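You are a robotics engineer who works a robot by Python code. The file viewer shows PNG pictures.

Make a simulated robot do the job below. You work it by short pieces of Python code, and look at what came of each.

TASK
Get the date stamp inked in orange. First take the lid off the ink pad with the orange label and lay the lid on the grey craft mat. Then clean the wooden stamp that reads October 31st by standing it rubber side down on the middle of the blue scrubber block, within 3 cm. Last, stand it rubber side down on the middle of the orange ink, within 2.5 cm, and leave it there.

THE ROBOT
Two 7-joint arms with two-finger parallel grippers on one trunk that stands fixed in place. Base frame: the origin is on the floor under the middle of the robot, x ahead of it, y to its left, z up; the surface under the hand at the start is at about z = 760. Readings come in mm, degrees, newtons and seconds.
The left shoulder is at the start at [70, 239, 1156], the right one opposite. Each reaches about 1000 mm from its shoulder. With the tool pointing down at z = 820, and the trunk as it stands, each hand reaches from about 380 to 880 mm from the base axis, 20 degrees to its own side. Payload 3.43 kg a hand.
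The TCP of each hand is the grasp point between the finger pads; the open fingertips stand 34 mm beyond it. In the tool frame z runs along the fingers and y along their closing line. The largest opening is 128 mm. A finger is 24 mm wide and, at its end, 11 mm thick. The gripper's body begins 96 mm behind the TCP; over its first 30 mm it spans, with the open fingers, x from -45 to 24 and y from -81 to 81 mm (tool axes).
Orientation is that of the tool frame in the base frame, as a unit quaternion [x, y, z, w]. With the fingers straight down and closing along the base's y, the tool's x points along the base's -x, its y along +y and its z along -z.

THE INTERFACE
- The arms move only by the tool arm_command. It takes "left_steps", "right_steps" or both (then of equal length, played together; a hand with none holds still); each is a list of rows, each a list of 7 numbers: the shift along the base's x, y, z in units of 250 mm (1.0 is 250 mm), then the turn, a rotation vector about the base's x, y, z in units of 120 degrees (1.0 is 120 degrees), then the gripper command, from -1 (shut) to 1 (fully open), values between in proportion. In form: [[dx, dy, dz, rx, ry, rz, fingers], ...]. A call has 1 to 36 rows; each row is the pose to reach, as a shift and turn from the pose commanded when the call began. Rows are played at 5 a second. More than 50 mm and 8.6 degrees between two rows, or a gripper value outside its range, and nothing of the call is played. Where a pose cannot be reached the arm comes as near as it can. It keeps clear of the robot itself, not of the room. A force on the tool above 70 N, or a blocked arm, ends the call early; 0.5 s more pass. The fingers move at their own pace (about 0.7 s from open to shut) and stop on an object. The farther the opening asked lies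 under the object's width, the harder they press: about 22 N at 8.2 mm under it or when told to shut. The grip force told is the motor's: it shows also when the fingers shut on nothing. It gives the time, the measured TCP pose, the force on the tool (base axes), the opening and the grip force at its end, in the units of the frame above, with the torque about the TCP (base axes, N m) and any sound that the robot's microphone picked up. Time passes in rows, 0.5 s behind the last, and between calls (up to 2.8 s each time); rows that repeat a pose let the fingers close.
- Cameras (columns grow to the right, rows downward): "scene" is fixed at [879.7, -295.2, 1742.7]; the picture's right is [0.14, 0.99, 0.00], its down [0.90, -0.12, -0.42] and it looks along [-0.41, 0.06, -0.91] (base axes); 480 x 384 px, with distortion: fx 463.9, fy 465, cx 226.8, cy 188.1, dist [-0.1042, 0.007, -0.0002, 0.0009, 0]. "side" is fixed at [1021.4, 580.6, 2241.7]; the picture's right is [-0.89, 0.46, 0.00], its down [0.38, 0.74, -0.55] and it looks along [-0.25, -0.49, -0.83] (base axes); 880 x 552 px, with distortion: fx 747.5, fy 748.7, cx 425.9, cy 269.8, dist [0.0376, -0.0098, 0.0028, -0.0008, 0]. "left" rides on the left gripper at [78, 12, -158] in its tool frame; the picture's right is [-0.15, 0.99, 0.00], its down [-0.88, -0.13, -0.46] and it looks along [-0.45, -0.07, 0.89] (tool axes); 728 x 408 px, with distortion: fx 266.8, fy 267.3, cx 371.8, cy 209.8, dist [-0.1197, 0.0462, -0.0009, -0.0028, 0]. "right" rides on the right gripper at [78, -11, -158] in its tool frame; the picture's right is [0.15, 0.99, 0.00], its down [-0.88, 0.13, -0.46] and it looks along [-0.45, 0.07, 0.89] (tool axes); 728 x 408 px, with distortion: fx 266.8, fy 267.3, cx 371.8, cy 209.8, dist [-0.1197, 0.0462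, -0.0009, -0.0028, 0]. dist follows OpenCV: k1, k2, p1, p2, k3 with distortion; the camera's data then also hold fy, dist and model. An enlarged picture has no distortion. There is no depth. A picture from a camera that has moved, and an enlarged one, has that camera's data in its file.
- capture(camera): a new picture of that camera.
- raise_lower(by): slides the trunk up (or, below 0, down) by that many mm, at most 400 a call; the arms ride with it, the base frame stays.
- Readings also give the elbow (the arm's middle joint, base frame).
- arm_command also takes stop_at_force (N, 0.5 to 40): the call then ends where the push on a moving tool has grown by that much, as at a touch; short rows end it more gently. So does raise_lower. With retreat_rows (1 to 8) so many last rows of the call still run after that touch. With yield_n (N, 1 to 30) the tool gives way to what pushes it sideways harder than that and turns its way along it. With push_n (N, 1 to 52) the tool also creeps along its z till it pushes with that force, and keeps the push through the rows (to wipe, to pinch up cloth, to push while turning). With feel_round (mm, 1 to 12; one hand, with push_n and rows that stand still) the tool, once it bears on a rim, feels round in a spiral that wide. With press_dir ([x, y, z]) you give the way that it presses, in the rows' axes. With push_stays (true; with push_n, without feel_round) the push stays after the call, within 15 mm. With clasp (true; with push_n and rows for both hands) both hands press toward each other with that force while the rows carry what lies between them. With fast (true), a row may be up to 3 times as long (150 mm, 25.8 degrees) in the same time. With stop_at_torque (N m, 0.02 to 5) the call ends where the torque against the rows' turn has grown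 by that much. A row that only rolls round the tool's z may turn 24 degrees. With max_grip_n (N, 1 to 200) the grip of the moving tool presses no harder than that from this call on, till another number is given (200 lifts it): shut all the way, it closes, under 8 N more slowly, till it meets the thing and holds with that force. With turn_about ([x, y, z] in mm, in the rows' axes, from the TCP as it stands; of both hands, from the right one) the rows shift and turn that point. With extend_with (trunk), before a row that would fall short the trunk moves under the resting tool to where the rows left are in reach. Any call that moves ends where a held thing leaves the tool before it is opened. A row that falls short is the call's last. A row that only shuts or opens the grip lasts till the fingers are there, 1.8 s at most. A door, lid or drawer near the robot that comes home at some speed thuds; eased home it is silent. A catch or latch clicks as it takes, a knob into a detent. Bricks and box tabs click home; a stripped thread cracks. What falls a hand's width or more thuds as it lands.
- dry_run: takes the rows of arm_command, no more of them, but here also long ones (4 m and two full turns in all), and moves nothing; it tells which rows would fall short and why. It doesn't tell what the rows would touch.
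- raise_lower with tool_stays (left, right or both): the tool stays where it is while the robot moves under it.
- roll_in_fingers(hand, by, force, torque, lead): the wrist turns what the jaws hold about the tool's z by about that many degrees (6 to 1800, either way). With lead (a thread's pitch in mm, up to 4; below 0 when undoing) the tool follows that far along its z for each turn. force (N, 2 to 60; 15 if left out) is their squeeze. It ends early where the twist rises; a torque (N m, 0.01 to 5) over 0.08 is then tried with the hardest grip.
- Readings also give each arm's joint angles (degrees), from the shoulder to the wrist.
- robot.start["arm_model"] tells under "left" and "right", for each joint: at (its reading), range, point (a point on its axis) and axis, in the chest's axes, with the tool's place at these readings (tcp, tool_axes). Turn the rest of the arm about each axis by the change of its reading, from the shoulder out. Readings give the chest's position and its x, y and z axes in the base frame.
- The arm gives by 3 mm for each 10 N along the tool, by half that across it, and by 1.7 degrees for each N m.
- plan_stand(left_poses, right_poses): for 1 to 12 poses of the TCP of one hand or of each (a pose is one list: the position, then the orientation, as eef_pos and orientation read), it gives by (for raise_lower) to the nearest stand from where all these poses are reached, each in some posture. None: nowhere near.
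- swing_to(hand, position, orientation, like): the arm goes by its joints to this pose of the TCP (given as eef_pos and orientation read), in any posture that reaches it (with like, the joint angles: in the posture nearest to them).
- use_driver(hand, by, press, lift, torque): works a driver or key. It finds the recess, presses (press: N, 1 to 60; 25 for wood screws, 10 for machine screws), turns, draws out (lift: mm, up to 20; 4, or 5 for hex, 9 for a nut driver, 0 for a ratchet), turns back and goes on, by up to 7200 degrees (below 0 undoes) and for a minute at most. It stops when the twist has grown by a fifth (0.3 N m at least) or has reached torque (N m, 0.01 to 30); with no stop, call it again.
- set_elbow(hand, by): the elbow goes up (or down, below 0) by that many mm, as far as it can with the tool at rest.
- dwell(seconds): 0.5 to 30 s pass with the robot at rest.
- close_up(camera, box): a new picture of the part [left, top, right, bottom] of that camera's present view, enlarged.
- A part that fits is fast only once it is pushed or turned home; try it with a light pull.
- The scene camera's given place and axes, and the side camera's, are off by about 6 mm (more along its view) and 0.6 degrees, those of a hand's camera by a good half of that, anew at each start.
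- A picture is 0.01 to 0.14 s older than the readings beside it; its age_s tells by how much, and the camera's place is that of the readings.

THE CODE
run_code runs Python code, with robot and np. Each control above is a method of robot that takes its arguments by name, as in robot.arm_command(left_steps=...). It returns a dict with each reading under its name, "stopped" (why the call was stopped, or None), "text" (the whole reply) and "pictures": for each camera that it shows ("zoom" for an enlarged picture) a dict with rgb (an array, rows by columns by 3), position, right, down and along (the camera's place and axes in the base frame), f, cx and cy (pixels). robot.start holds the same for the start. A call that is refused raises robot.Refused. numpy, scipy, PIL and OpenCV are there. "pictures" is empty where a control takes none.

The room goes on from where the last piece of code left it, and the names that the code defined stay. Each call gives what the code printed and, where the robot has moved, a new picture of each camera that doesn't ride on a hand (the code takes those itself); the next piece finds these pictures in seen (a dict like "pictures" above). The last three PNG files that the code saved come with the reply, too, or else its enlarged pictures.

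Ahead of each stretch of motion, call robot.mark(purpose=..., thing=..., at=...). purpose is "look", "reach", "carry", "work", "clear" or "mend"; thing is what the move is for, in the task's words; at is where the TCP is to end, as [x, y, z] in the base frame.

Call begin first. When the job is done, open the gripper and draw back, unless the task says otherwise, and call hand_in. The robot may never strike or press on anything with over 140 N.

Request:
begin()

```text
The code runs in /workdir/runs/start0.
time_s: 0.0
left_eef_pos: [597.1, -74.2, 1071.5]
left_orientation: [0.001, 1.0, 0.001, -0.002]
left_ft_force: [-0.5, -0.2, 0.3]
left_torque: [0.0, -0.03, 0.01]
left_finger_gap: 127.9
left_grasp_force: 0.1
left_joint angles: [101.6, 4.8, -82.5, 80.6, -79.9, 100.0, -102.6]
left_elbow: [492.1, 243.7, 1247.3]
right_eef_pos: [479.6, -508.5, 985.5]
right_orientation: [-0.001, 1.0, 0.001, -0.001]
right_ft_force: [0.6, 0.0, -0.5]
right_torque: [0.02, 0.0, -0.03]
right_finger_gap: 128.1
right_grasp_force: 0.0
right_joint angles: [63.9, 77.1, -47.7, 111.6, 90.7, -107.5, 32.4]
right_elbow: [189.4, -653.5, 1124.5]
trunk travel left (down, up): [-636.0, 304.0]
chest position: [4.3, -3.1, 1155.4]
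chest axes: [[1.0, 0.0002, -0.0038], [-0.0002, 1.0, 0.0022], [0.0038, -0.0022, 1.0]]
at 0 s; pictures: scene, side
```

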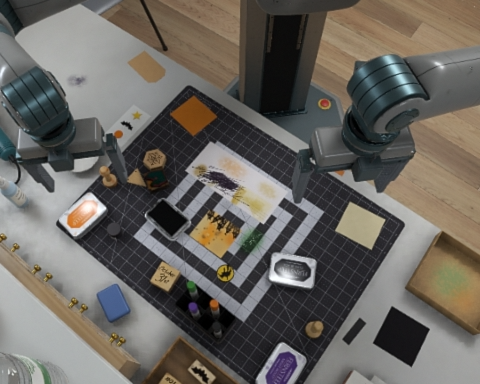

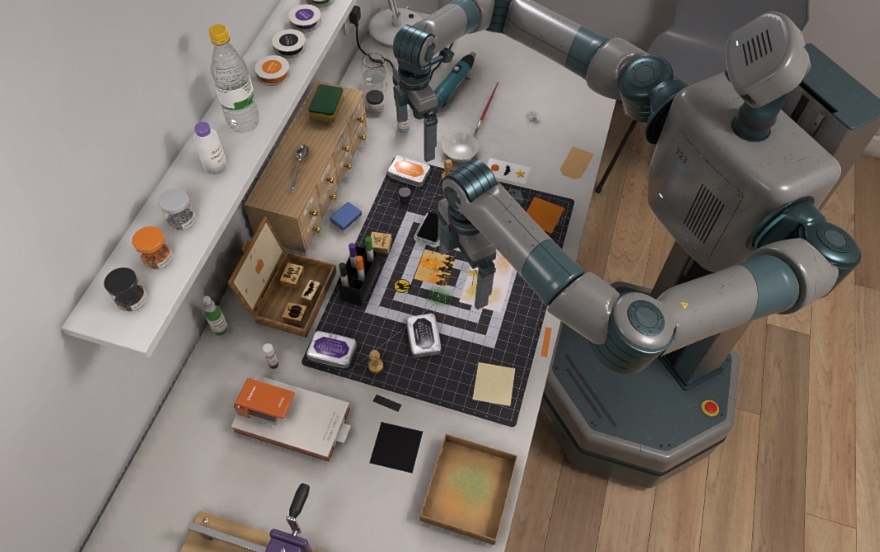

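```python
from PIL import Image
import cv2
print(robot.start.keys())
for k,p in robot.start['pictures'].items():
    print(k,{a:b for a,b in p.items() if a!='rgb'})
def save(p,name): Image.fromarray(np.asarray(p['rgb']).astype(np.uint8)).save(name)
z1=robot.close_up(camera='scene',box=[40,130,200,258]); save(z1['pictures']['zoom'],'z1.png')
z2=robot.close_up(camera='scene',box=[80,240,260,384]); save(z2['pictures']['zoom'],'z2.png')
z3=robot.close_up(camera='side',box=[230,200,430,350]); save(z3['pictures']['zoom'],'z3.png')
print({a:b for a,b in z1['pictures']['zoom'].items() if a!='rgb'}, z1['pictures']['zoom']['rgb'].shape)
```

```text
dict_keys(['stopped', 'text', 'time_s', 'left_eef_pos', 'left_orientation', 'left_ft_force', 'left_torque', 'left_finger_gap', 'left_grasp_force', 'left_joint angles', 'left_elbow', 'right_eef_pos', 'right_orientation', 'right_ft_force', 'right_torque', 'right_finger_gap', 'right_grasp_force', 'right_joint angles', 'right_elbow', 'trunk travel left (down, up)', 'chest position', 'chest axes', 'pictures', 'arm_model'])
scene {'position': array([ 879.7, -295.2, 1742.7]), 'right': array([0.1366, 0.9906, 0.    ]), 'down': array([ 0.9   , -0.1241, -0.4179]), 'along': array([-0.414 ,  0.0571, -0.9085]), 'f': 463.9, 'cx': 226.8, 'cy': 188.1, 'fy': 465.0, 'dist': array([-0.1042,  0.007 , -0.0002,  0.0009,  0.    ]), 'model': 'radial', 'age_s': 0.102}
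right {'position': array([ 401.1, -520.5, 1143.8]), 'right': array([-0.1458,  0.9893,  0.0014]), 'down': array([0.8816, 0.1293, 0.4539]), 'along': array([ 0.4489,  0.0675, -0.891 ]), 'f': 266.8, 'cx': 371.8, 'cy': 209.8, 'fy': 267.3, 'dist': array([-0.1197,  0.0462, -0.0009, -0.0028,  0.    ]), 'model': 'radial', 'age_s': 0.09}
left {'position': array([ 520.3,  -63.8, 1232. ]), 'right': array([1.449e-01, 9.895e-01, 4.000e-04]), 'down': array([ 0.8811, -0.1292,  0.4549]), 'along': array([ 0.4502, -0.0656, -0.8905]), 'f': 266.8, 'cx': 371.8, 'cy': 209.8, 'fy': 267.3, 'dist': array([-0.1197,  0.0462, -0.0009, -0.0028,  0.    ]), 'model': 'radial', 'age_s': 0.107}
side {'position': array([1021.4,  580.6, 2241.7]), 'right': array([-0.8876,  0.4606,  0.    ]), 'down': array([ 0.3841,  0.7402, -0.5518]), 'along': array([-0.2542, -0.4898, -0.834 ]), 'f': 747.5, 'cx': 425.9, 'cy': 269.8, 'fy': 748.7, 'dist': array([ 0.0376, -0.0098,  0.0028, -0.0008,  0.    ]), 'model': 'radial', 'age_s': 0.093}
{'position': array([ 879.7, -295.2, 1742.7]), 'right': array([0.1366, 0.9906, 0.    ]), 'down': array([ 0.9   , -0.1241, -0.4179]), 'along': array([-0.414 ,  0.0571, -0.9085]), 'f': 1357.6, 'cx': 558.4, 'cy': 174.1, 'age_s': 0.102} (384, 480, 3)
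at 0 s; pictures: z1.png, z2.png, z3.png
```

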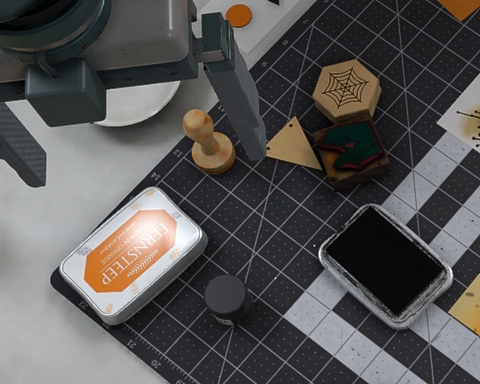

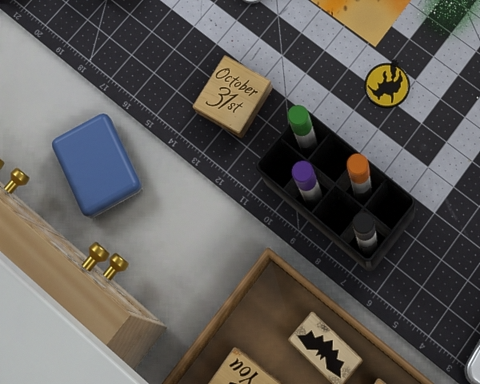

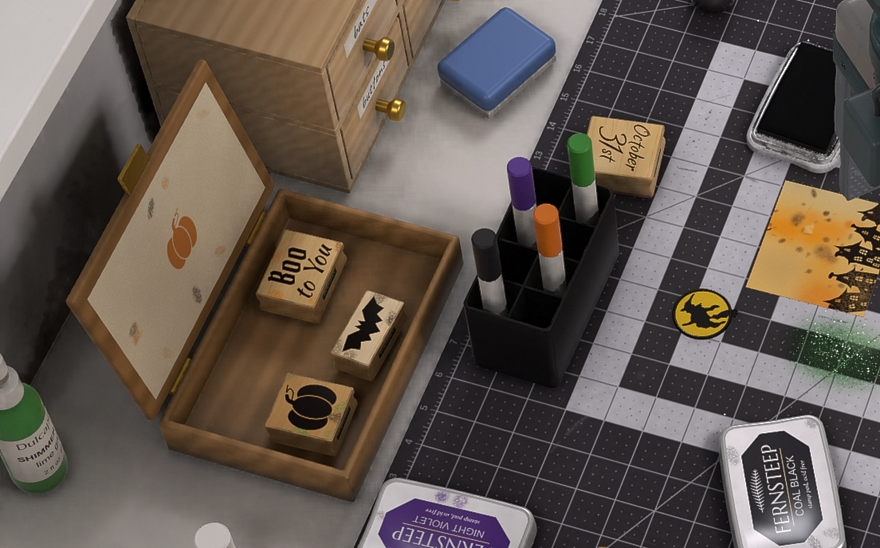

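```python
R0=robot.capture(camera='right')['pictures']['right']; save(R0,'r0.png')
L0=robot.capture(camera='left')['pictures']['left']; save(L0,'l0.png')
z=robot.close_up(camera='side',box=[360,135,500,225])['pictures']['zoom']; save(z,'z.png')
```

```text
at 0 s; pictures: r0.png, l0.png, z.png
```

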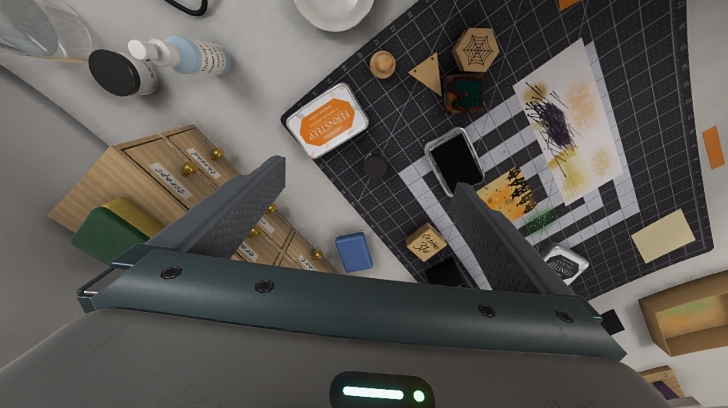

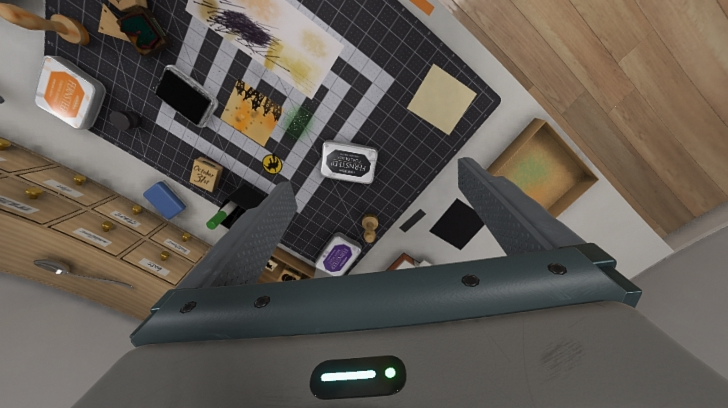

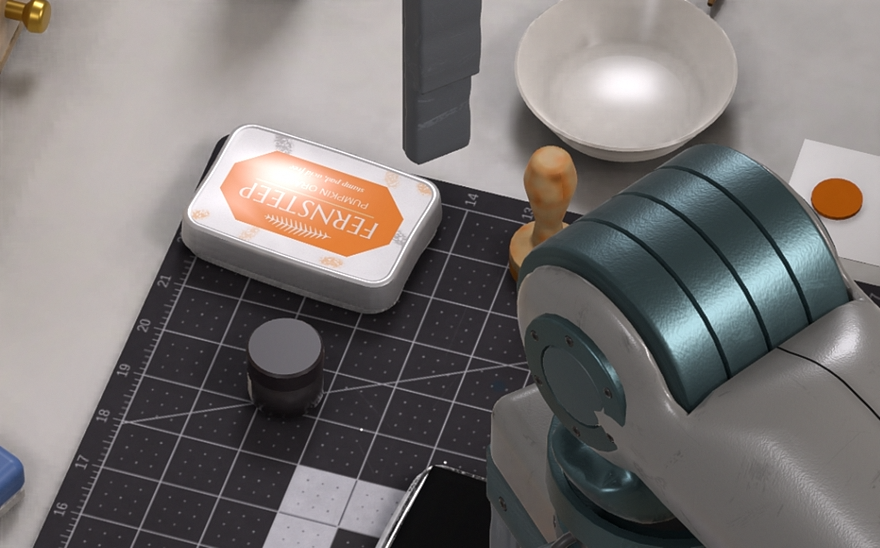

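```python
def ray(p,u,v):
    if 'dist' in p:
        K=np.array([[p['f'],0,p['cx']],[0,p['fy'],p['cy']],[0,0,1]])
        x,y=cv2.undistortPointsIter(np.array([[[u,v]]],float),K,np.array(p['dist']),None,None,(3,100,1e-9))[0,0]
    else:
        x=(u-p['cx'])/p['f'];y=(v-p['cy'])/p.get('fy',p['f'])
    d=np.array(p['along'])+x*np.array(p['right'])+y*np.array(p['down'])
    return np.array(p['position']),d/np.linalg.norm(d)
def onz(p,u,v,z):
    o,d=ray(p,u,v); return o+d*(z-o[2])/d[2]
def tri(obs):
    A=np.zeros((3,3));b=np.zeros(3);rs=[]
    for p,u,v in obs:
        o,d=ray(p,u,v);M=np.eye(3)-np.outer(d,d);A+=M;b+=M@o;rs.append((o,M))
    X=np.linalg.solve(A,b)
    return X,[round(float(np.linalg.norm(M@(X-o))),1) for o,M in rs]
def proj(p,X):
    X=np.atleast_2d(np.array(X,float))-np.array(p['position'])
    z=X@np.array(p['along']);x=X@np.array(p['right'])/z;y=X@np.array(p['down'])/z
    if 'dist' in p:
        k1,k2,p1,p2,k3=p['dist'];r2=x*x+y*y;s=1+k1*r2+k2*r2**2+k3*r2**3
        x,y=x*s+2*p1*x*y+p2*(r2+2*x*x),y*s+p1*(r2+2*y*y)+2*p2*x*y
    return np.stack([p['cx']+p['f']*x,p['cy']+p.get('fy',p['f'])*y],1)
def cu(cam,box,name):
    z=robot.close_up(camera=cam,box=box)['pictures']['zoom']; save(z,name); return z
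np.set_printoptions(precision=1,suppress=True)
Rp=cu('right',[250,70,410,170],'a.png')
Lp=cu('left',[10,45,170,140],'b.png')
Sp=cu('scene',[45,183,125,247],'c.png')
Dp=z
```

```text
at 0 s; pictures: a.png, b.png, c.png
```

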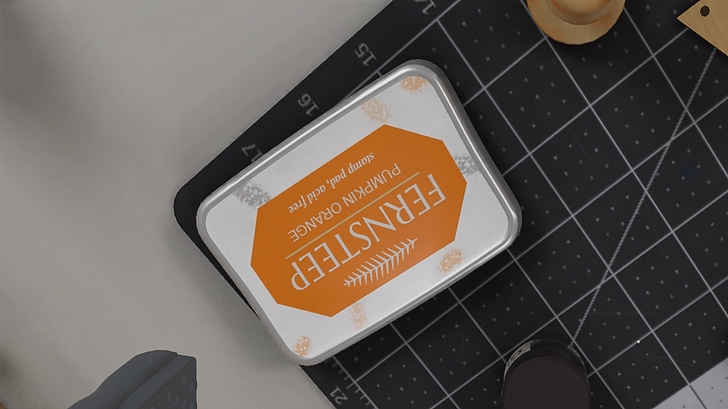

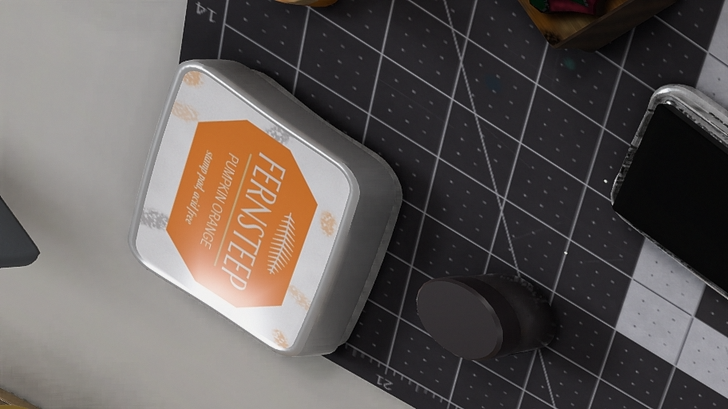

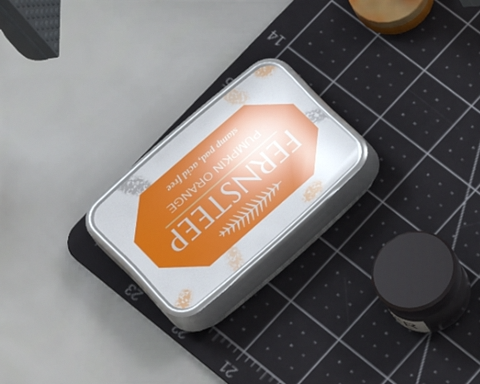

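```python
cR=[(385,124),(443,139),(467,183),(454,241),(330,317),(275,302),(250,262),(258,207)]
cL=[(198,121),(248,120),(288,149),(318,204),(282,306),(238,306),(197,282),(166,230)]
cS=[(245,104),(293,104),(318,131),(316,178),(210,268),(160,267),(134,240),(137,193)]
cD=[(376,177),(403,205),(392,234),(346,249),(243,221),(220,191),(234,163),(274,151)]
P=[]
for a,b,c,d in zip(cR,cL,cS,cD):
    X,e=tri([(Rp,*a),(Lp,*b),(Sp,*c),(Dp,*d)]);X2,e2=tri([(Rp,*a),(Lp,*b)]);P.append(X2)
    print(X,e,X2,e2)
P=np.array(P);print(P.mean(0))
for p,c in [(Rp,cR),(Lp,cL),(Sp,cS),(Dp,cD)]:
    Q=np.array([onz(p,*a,783) for a in c]);d=(Q[0]+Q[1]+Q[2]+Q[3]-Q[4:].sum(0))/4
    print(Q.mean(0),np.degrees(np.arctan2(d[1],d[0])),np.linalg.norm(d))
Rs=cu('right',[320,200,480,295],'a.png')
Ls=cu('left',[130,140,290,240],'b.png')
Ss=cu('scene',[90,245,200,333],'c.png')
```

```text
[ 434.7 -562.4  783.8] [2.9, 5.9, 7.8, 11.7] [ 433.5 -565.   773.3] [0.6, 0.6]
[ 435.8 -543.1  784.4] [2.4, 6.5, 6.1, 9.3] [ 435.7 -545.5  773.4] [1.0, 1.0]
[ 447.5 -533.6  783.7] [2.1, 5.1, 5.4, 7.5] [ 447.7 -535.7  774.7] [0.4, 0.4]
[ 467.  -535.6  782.7] [2.3, 4.8, 6.1, 8.2] [ 467.2 -537.9  773.9] [0.2, 0.2]
[ 498.4 -575.4  780.7] [2.7, 3.8, 5.8, 4.4] [ 500.2 -579.3  772.9] [0.0, 0.0]
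[ 496.5 -595.1  779.4] [2.7, 3.7, 7.4, 6.8] [ 497.7 -599.4  771.3] [0.3, 0.3]
[ 484.8 -604.6  780.4] [2.6, 4.5, 7.5, 7.5] [ 485.9 -609.   771.3] [0.7, 0.7]
[ 466.  -602.9  780.6] [2.1, 4.3, 7.4, 7.9] [ 466.4 -606.4  772.1] [0.6, 0.6]
[ 466.8 -572.3  772.9]
[ 464.6 -570.6  783. ] 128.41543801753087 64.94909444459053
[ 468.3 -561.1  783. ] 129.4982399185542 63.71866759641729
[ 461.4 -564.8  783. ] 128.14643851058116 64.57266151731771
[ 470.7 -575.6  783. ] 134.09922970150126 60.94112755451533
at 0 s; pictures: a.png, b.png, c.png
```

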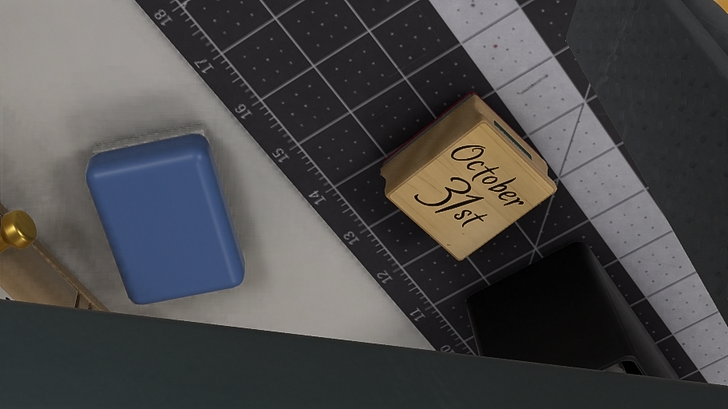

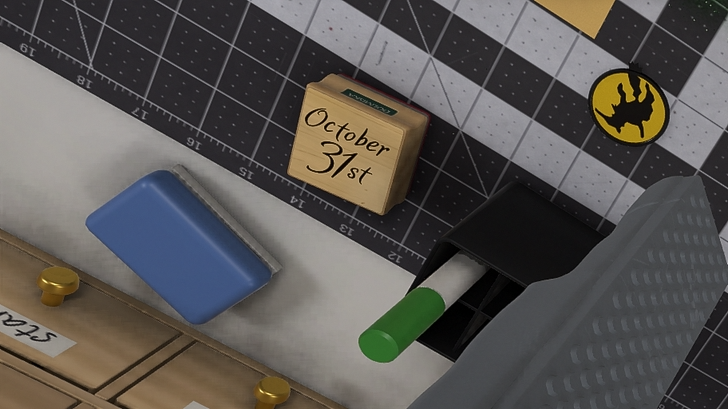

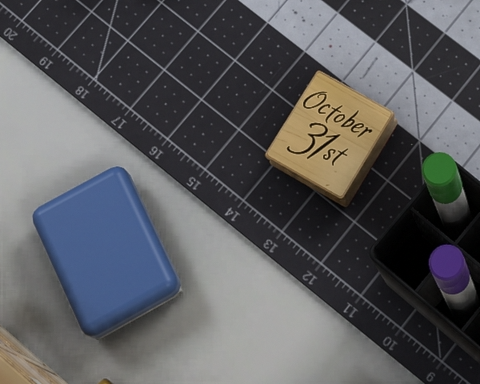

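```python
def tiles(cam,box,w,h):
    out=[]
    x0,y0,x1,y1=box
    nx=int(np.ceil((x1-x0-w)/(w*0.9)))+1; ny=int(np.ceil((y1-y0-h)/(h*0.9)))+1
    for x in np.linspace(x0,x1-w,nx):
        for y in np.linspace(y0,y1-h,ny):
            out.append(robot.close_up(camera=cam,box=[int(x),int(y),int(x)+w,int(y)+h])['pictures']['zoom'])
    return out
import time
t=time.time()
T={'scene':tiles('scene',[40,80,420,384],140,112),'side':tiles('side',[290,140,590,440],176,110),
   'right':tiles('right',[250,0,728,310],182,102),'left':tiles('left',[10,0,520,290],182,102)}
print({k:len(v) for k,v in T.items()},time.time()-t)
def ortho(ps,z,xr=(200,800),yr=(-680,180),s=2.0):
    xs=np.arange(xr[0],xr[1],1/s);ys=np.arange(yr[0],yr[1],1/s)
    X,Y=np.meshgrid(xs,ys,indexing='ij');Pts=np.stack([X.ravel(),Y.ravel(),np.full(X.size,z)],1)
    out=np.zeros(X.shape+(3,),np.uint8);best=np.zeros(X.shape)
    for p in ps:
        uv=proj(p,Pts).reshape(X.shape+(2,)).astype(np.float32)
        im=np.asarray(p['rgb']).astype(np.uint8);H,W=im.shape[:2]
        m=np.minimum(np.minimum(uv[...,0],W-1-uv[...,0]),np.minimum(uv[...,1],H-1-uv[...,1]))
        w=cv2.remap(im,uv[...,0],uv[...,1],cv2.INTER_LINEAR);k=m>best;out[k]=w[k];best[k]=m[k]
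    return out
O={k:ortho(v,762) for k,v in T.items()}
Image.fromarray(O['scene']).save('a.png')
Image.fromarray(np.vstack([np.hstack([O['scene'],O['side']]),np.hstack([O['right'],O['left']])])).resize((1720,1200),Image.LANCZOS).save('b.png')
```

```text
{'scene': 9, 'side': 6, 'right': 12, 'left': 16} 27.006754636764526
at 0 s; pictures: a.png, b.png
```

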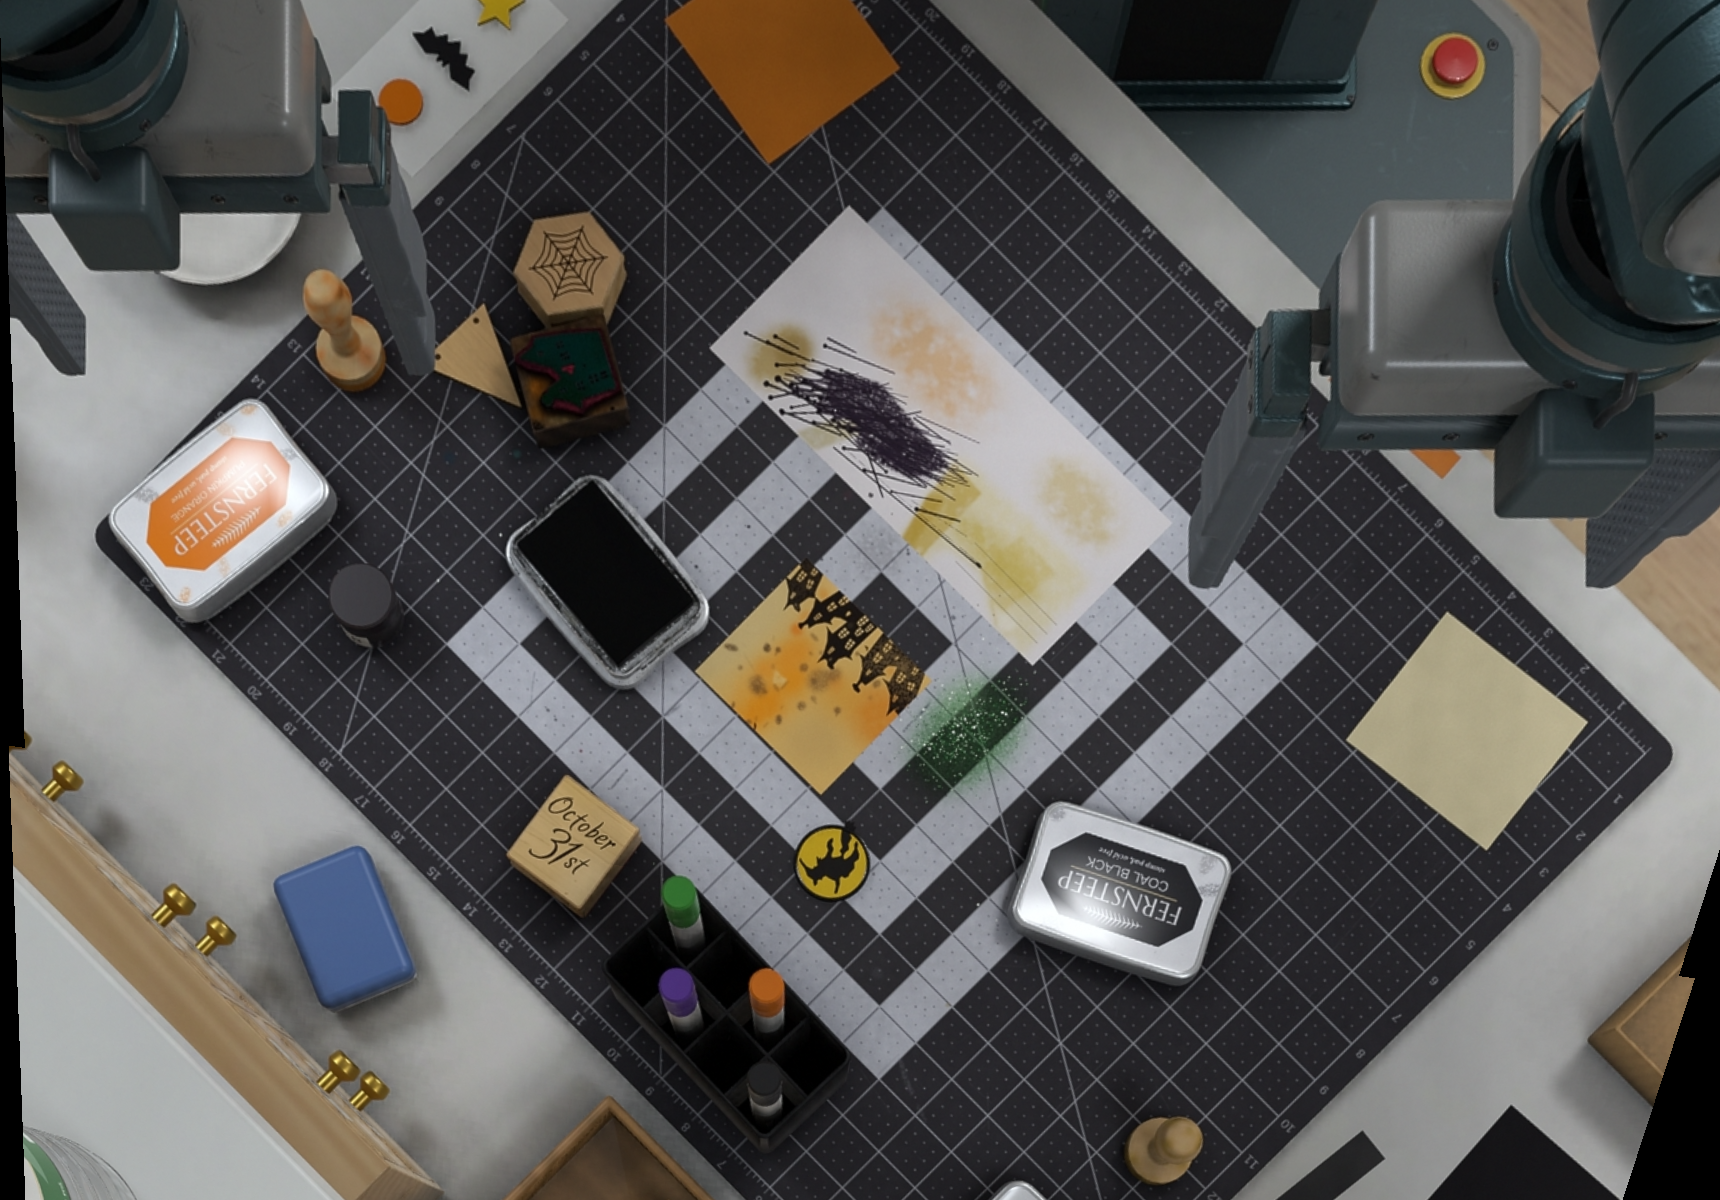

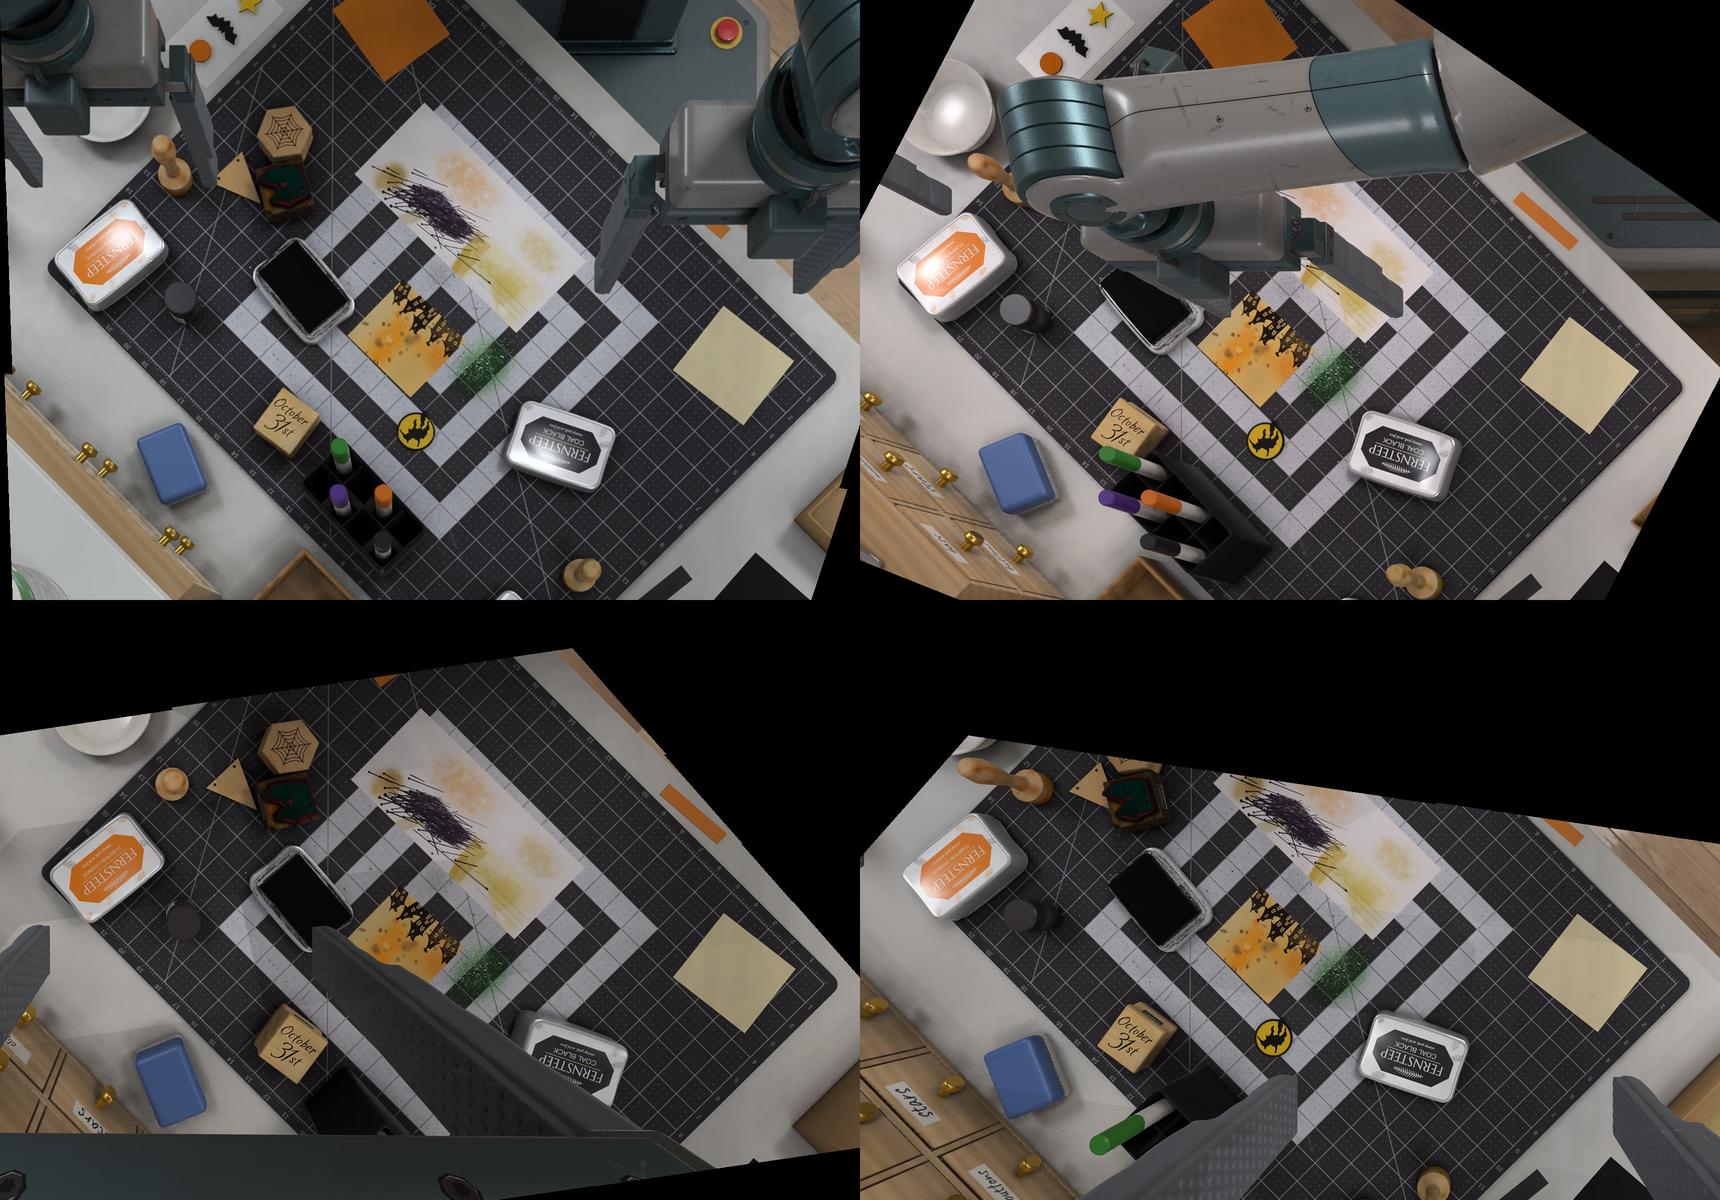

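```python
from scipy.spatial.transform import Rotation as Rot
from scipy.optimize import least_squares
G={k:cv2.cvtColor(v,cv2.COLOR_RGB2GRAY) for k,v in O.items()}
def matchH(g0,g1,sr=24,hw=30):
    pts=cv2.goodFeaturesToTrack(g0,1500,0.003,20)[:,0].astype(int);A=[];B=[]
    for u,v in pts:
        if min(u,v)<hw+sr or v>g0.shape[0]-hw-sr-1 or u>g0.shape[1]-hw-sr-1: continue
        t=g0[v-hw:v+hw+1,u-hw:u+hw+1];s=g1[v-hw-sr:v+hw+sr+1,u-hw-sr:u+hw+sr+1]
        if (s==0).mean()>0.02 or (t==0).mean()>0.02: continue
        r=cv2.matchTemplate(s,t,cv2.TM_CCOEFF_NORMED);_,m,_,(i,j)=cv2.minMaxLoc(r)
        if m<0.75 or i in(0,2*sr) or j in(0,2*sr): continue
        di=0.5*(r[j,i-1]-r[j,i+1])/(r[j,i-1]-2*r[j,i]+r[j,i+1]);dj=0.5*(r[j-1,i]-r[j+1,i])/(r[j-1,i]-2*r[j,i]+r[j+1,i])
        A.append((u,v));B.append((u+i+di-sr,v+j+dj-sr))
    A=np.array(A,float);B=np.array(B,float)
    H,inl=cv2.findHomography(A,B,cv2.RANSAC,1.0);inl=inl[:,0]>0
    return A[inl],B[inl],len(A)
M={}
for k in ['side','right','left']:
    A,B,n=matchH(G['scene'],G[k]);M[k]=(A,B);print(k,n,len(A),(B-A).mean(0)/2,A.min(0),A.max(0))
def o2w(A,z=762): return np.stack([200+A[:,1]/2,-680+A[:,0]/2,np.full(len(A),z)],1)
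cams=['scene','side','right','left']
C={k:np.array(T[k][0]['position']) for k in cams}
def corr(k,x,W,z):
    i=cams.index(k);dp=x[6*i:6*i+3];R=Rot.from_rotvec(np.radians(x[6*i+3:6*i+6]))
    d=R.apply(W-C[k]);o=C[k]+dp
    return o+d*((z-o[2])/d[:,2])[:,None]
def res(x):
    z=x[24];r=[]
    for k,(A,B) in M.items():
        r.append(((corr('scene',x,o2w(A),z)-corr(k,x,o2w(B),z))[:,:2]/0.4).ravel())
    for i,k in enumerate(cams):
        s=1 if i<2 else 0.55
        r.append(x[6*i:6*i+3]/(4.5*s));r.append(x[6*i+3:6*i+6]/(0.4*s))
    r.append([(z-761)/4])
    return np.concatenate(r)
sol=least_squares(res,np.r_[np.zeros(24),762]);x=sol.x
np.set_printoptions(precision=2,suppress=True)
print(x[:24].reshape(4,6),x[24],np.sqrt(np.mean(sol.fun[:-25]**2))*0.4, sol.fun[-25:])
cov=np.linalg.inv(sol.jac.T@sol.jac);print(np.sqrt(np.diag(cov)))
```

```text
side 439 337 [-10.3  10. ] [217. 376.] [1287. 1142.]
right 645 582 [-2.5  6.1] [223. 165.] [1619. 1040.]
left 663 611 [-2.9  7. ] [217. 399.] [1653. 1143.]
[[-1.23  1.98 -4.   -0.54 -0.22  0.07]
 [-2.02  0.58  1.01  0.03  0.07 -0.13]
 [ 1.07  0.63 -1.54 -0.32  0.07 -0.04]
 [-0.09 -1.4   1.37 -0.44  0.21 -0.09]] 763.8025891890417 0.11470857611151766 [-0.27  0.44 -0.89 -1.35 -0.54  0.18 -0.45  0.13  0.22  0.07  0.18 -0.31
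  0.43  0.25 -0.62 -1.44  0.32 -0.18 -0.04 -0.57  0.55 -2.02  0.97 -0.39
  0.7 ]
[1.77 1.71 1.86 0.02 0.02 0.12 2.56 2.74 2.94 0.03 0.03 0.12 1.74 1.8
 1.49 0.01 0.01 0.12 1.57 1.58 1.44 0.01 0.02 0.12 2.  ]
at 0 s; pictures: none, as the robot has not moved
```

```python
X0=x.copy()
Rtool0={h:Rot.from_quat(robot.start[h+'_orientation']) for h in['left','right']}
def fix(p,k,q=None):
    i=cams.index(k);dp=X0[6*i:6*i+3];rv=np.radians(X0[6*i+3:6*i+6])
    if q is not None:
        D=Rot.from_quat(q)*Rtool0[k].inv();dp=D.apply(dp);rv=D.apply(rv)
    R=Rot.from_rotvec(rv);p=dict(p);p['position']=np.array(p['position'])+dp
    for a in['right','down','along']:p[a]=R.apply(np.array(p[a]))
    return p
np.set_printoptions(precision=1,suppress=True)
fRp,fLp,fSp,fDp=fix(Rp,'right'),fix(Lp,'left'),fix(Sp,'scene'),fix(Dp,'side')
P=[]
for a,b,c,d in zip(cR,cL,cS,cD):
    X,e=tri([(fRp,*a),(fLp,*b),(fSp,*c)]);P.append(X);print(X,e)
P=np.array(P);print('lid',P.mean(0));d=P[:4].mean(0)-P[4:].mean(0);print(np.degrees(np.arctan2(d[1],d[0])))
fRs,fLs,fSs=fix(Rs,'right'),fix(Ls,'left'),fix(Ss,'scene')
sR=[(484,120),(557,188),(460,261),(386,195)];sL=[(307,83),(406,129),(384,215),(288,174)];sS=[(318,70),(394,113),(343,201),(266,155)]
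S=[]
for a,b,c in zip(sR,sL,sS):
    X,e=tri([(fRs,*a),(fLs,*b),(fSs,*c)]);S.append(X);print(X,e)
S=np.array(S);print('stamp',S.mean(0))
for i in range(4):
    d=S[(i+1)%4]-S[i];print(np.linalg.norm(d),np.degrees(np.arctan2(d[1],d[0])))
FT={k:[fix(p,k) for p in v] for k,v in T.items()}
O2=ortho(FT['scene'],X0[24])
g=cv2.cvtColor(O2,cv2.COLOR_RGB2GRAY).astype(float);g=np.clip(g-cv2.medianBlur(g.astype(np.uint8),11),0,60)*(cv2.medianBlur(g.astype(np.uint8),11)<70)
F=np.abs(np.fft.fftshift(np.fft.fft2(g,(8192,8192))));yy,xx=np.mgrid[-4096:4096,-4096:4096];rr=np.hypot(xx,yy)
m=(rr>8192/50.8*3*0.9)&(rr<8192/50.8*3*1.1);j=np.argmax(F*m);print('pitch',3*8192/rr.ravel()[j]/2,np.degrees(np.arctan2(xx.ravel()[j],yy.ravel()[j])))
del F,yy,xx,rr,m
Ds=cu('side',[320,190,420,260],'a.png')
Dk=cu('side',[385,300,475,365],'b.png')
Lk=cu('left',[135,60,245,130],'c.png')
```

```text
[ 432.6 -564.6  783.6] [0.2, 0.2, 0.3]
[ 434.7 -546.   782.8] [0.4, 0.2, 0.2]
[ 446.8 -536.7  783.1] [0.3, 0.9, 0.9]
[ 466.  -538.6  782.3] [0.2, 0.9, 1.1]
[ 497.9 -578.7  782.7] [0.3, 0.3, 0.5]
[ 495.2 -597.7  782.4] [0.6, 0.1, 0.6]
[ 483.4 -607.   783. ] [0.6, 0.9, 0.4]
[ 464.5 -605.1  783.5] [0.5, 0.5, 0.5]
lid [ 465.2 -571.8  782.9]
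128.47461129416038
[ 598.5 -401.1  788.1] [0.3, 0.5, 0.2]
[ 625.  -365.9  787.3] [0.3, 0.3, 0.3]
[ 664.5 -394.4  787. ] [0.2, 0.4, 0.4]
[ 637.6 -429.8  787.7] [0.2, 0.3, 0.2]
stamp [ 631.4 -397.8  787.5]
44.04309329214488 53.01930328325362
48.685850554600655 -35.83369430817648
44.502133588555566 -127.23163642846492
48.48472539996232 143.62699996452574
pitch 25.4433933063654 134.91611165655638
at 0 s; pictures: a.png, b.png, c.png
```

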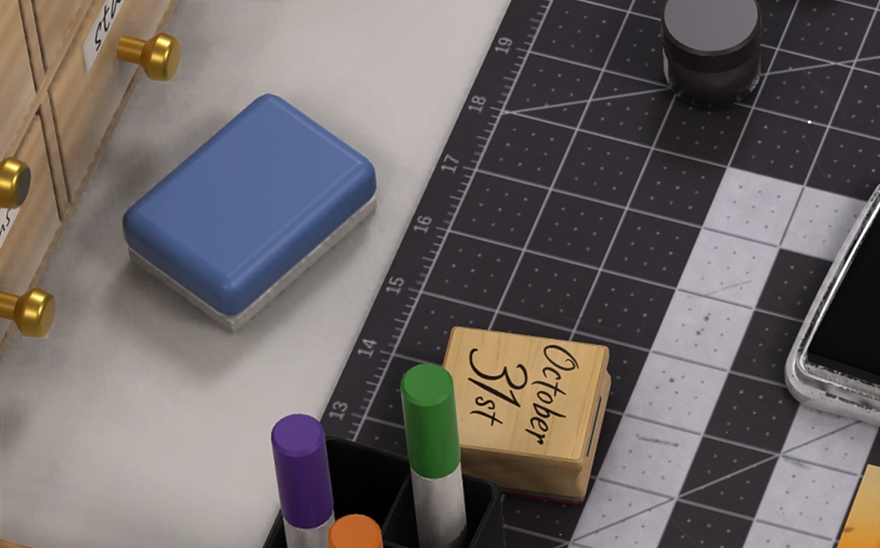

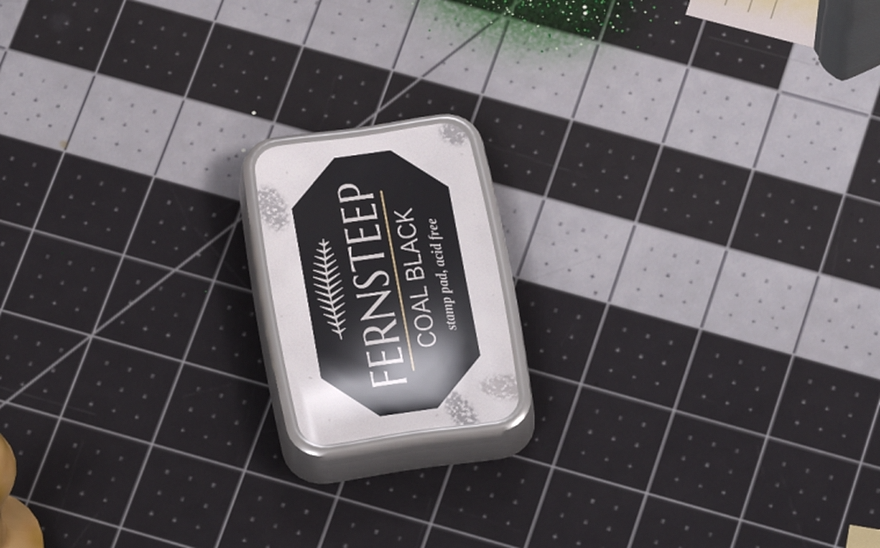

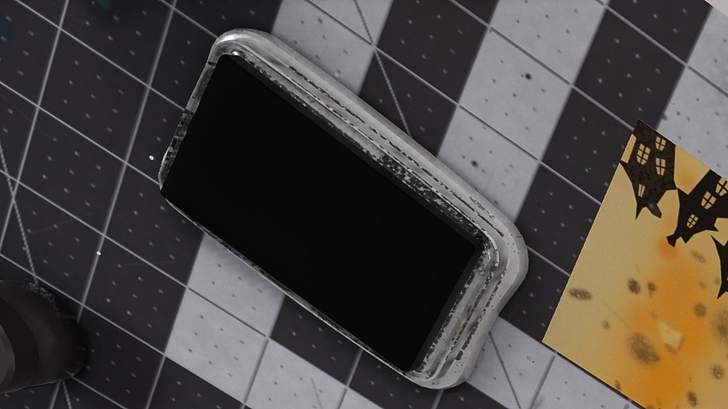

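```python
def ov(ps,z,c,half=80,s=4):
    im=ortho(ps,z,(c[0]-half,c[0]+half),(c[1]-half,c[1]+half),s);return im
def sweep(c,half,zs,ks=('scene','side','left'),TT=None):
    TT=TT or FT;sc=[]
    for z in zs:
        gs=[cv2.cvtColor(ov(TT[k],z,c,half,2),cv2.COLOR_RGB2GRAY).astype(np.float32) for k in ks]
        gs=[g-cv2.GaussianBlur(g,(0,0),4) for g in gs]
        sc.append(np.mean([np.corrcoef(gs[0].ravel(),g.ravel())[0,1] for g in gs[1:]]))
    i=int(np.argmax(sc));return zs[i],round(sc[i],2)
print('black lid',sweep((650,-125),20,np.arange(765,790,0.5)))
print('orange lid',sweep((465,-572),20,np.arange(770,795,0.5)))
print('stamp',sweep((631,-398),14,np.arange(775,800,0.5),('scene','right','left')))
print('black pad',sweep((498,-380),45,np.arange(768,790,0.5),('scene','left')))
a=ov(FT['right'],783,(465,-572),120,4);b=ov(FT['scene'],783,(465,-572),120,4)
Image.fromarray(np.hstack([a,b])).save('a.png')
ims=[ov(FT[k],780,(672,-510),60,4) for k in cams]
Image.fromarray(np.vstack([np.hstack(ims[:2]),np.hstack(ims[2:])])).save('b.png')
Dp2=cu('side',[380,150,440,192],'c.png')
```

```text
black lid (np.float64(777.5), np.float64(0.85))
orange lid (np.float64(783.5), np.float64(0.82))
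stamp (np.float64(788.5), np.float64(0.91))
black pad (np.float64(774.5), np.float64(0.25))
at 0 s; pictures: a.png, b.png, c.png
```

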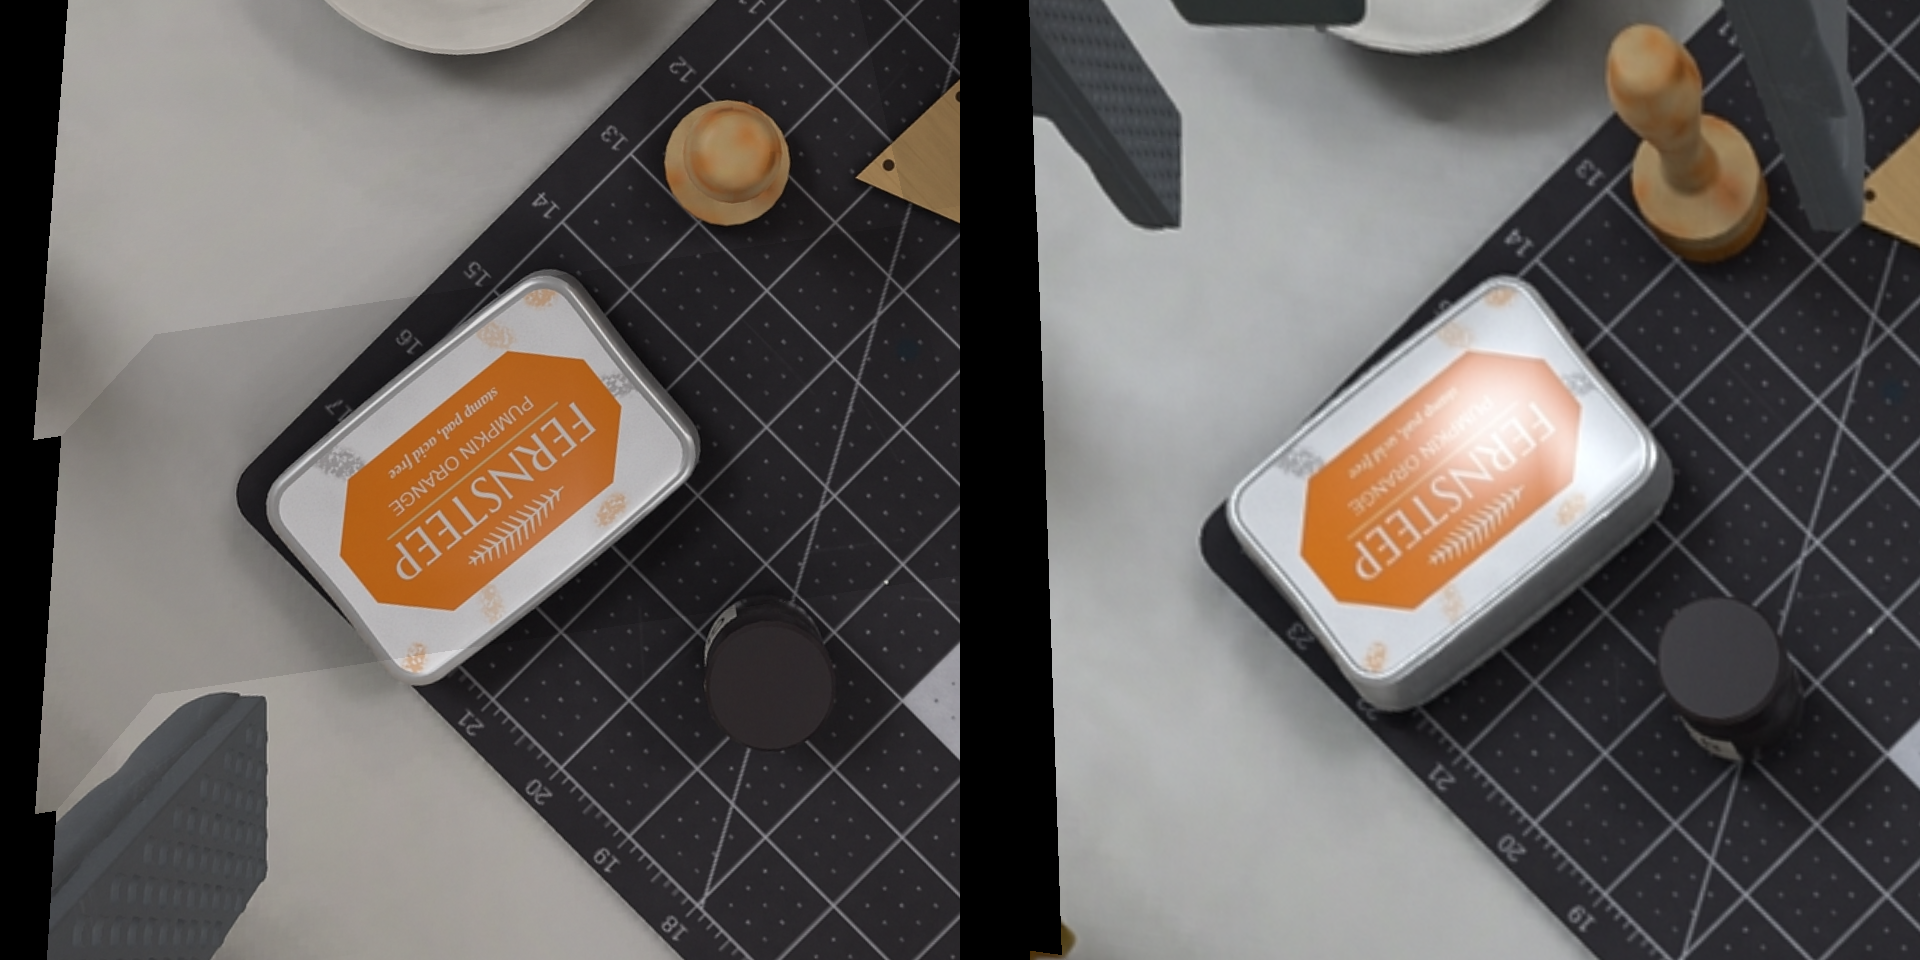

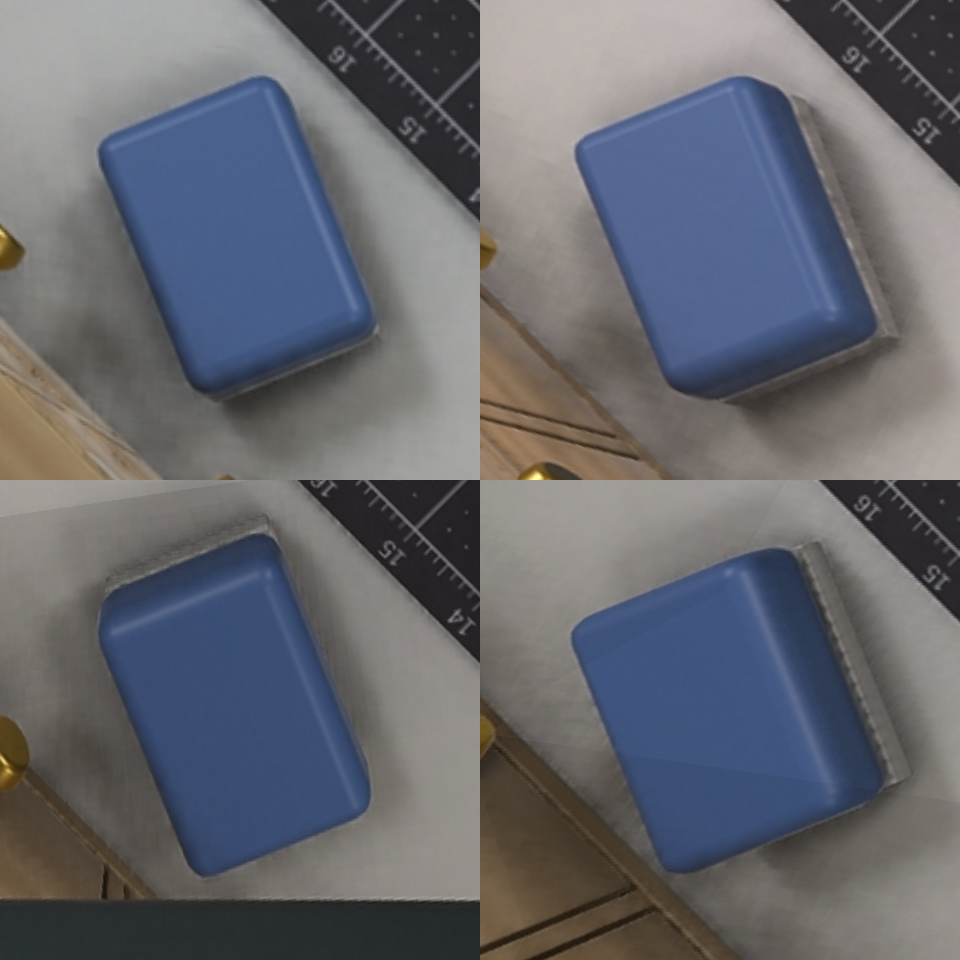

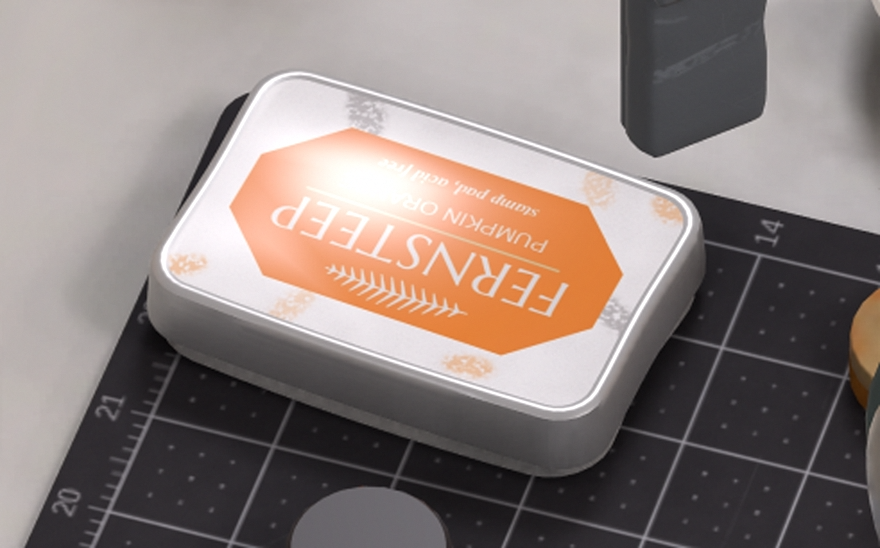

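```python
Sa=fix(cu('scene',[0,200,230,384],'a.png'),'scene')
Da=fix(cu('side',[130,60,470,330],'b.png'),'side')
Ra=fix(cu('right',[0,0,400,300],'c.png'),'right')
```

```text
at 0 s; pictures: a.png, b.png, c.png
```

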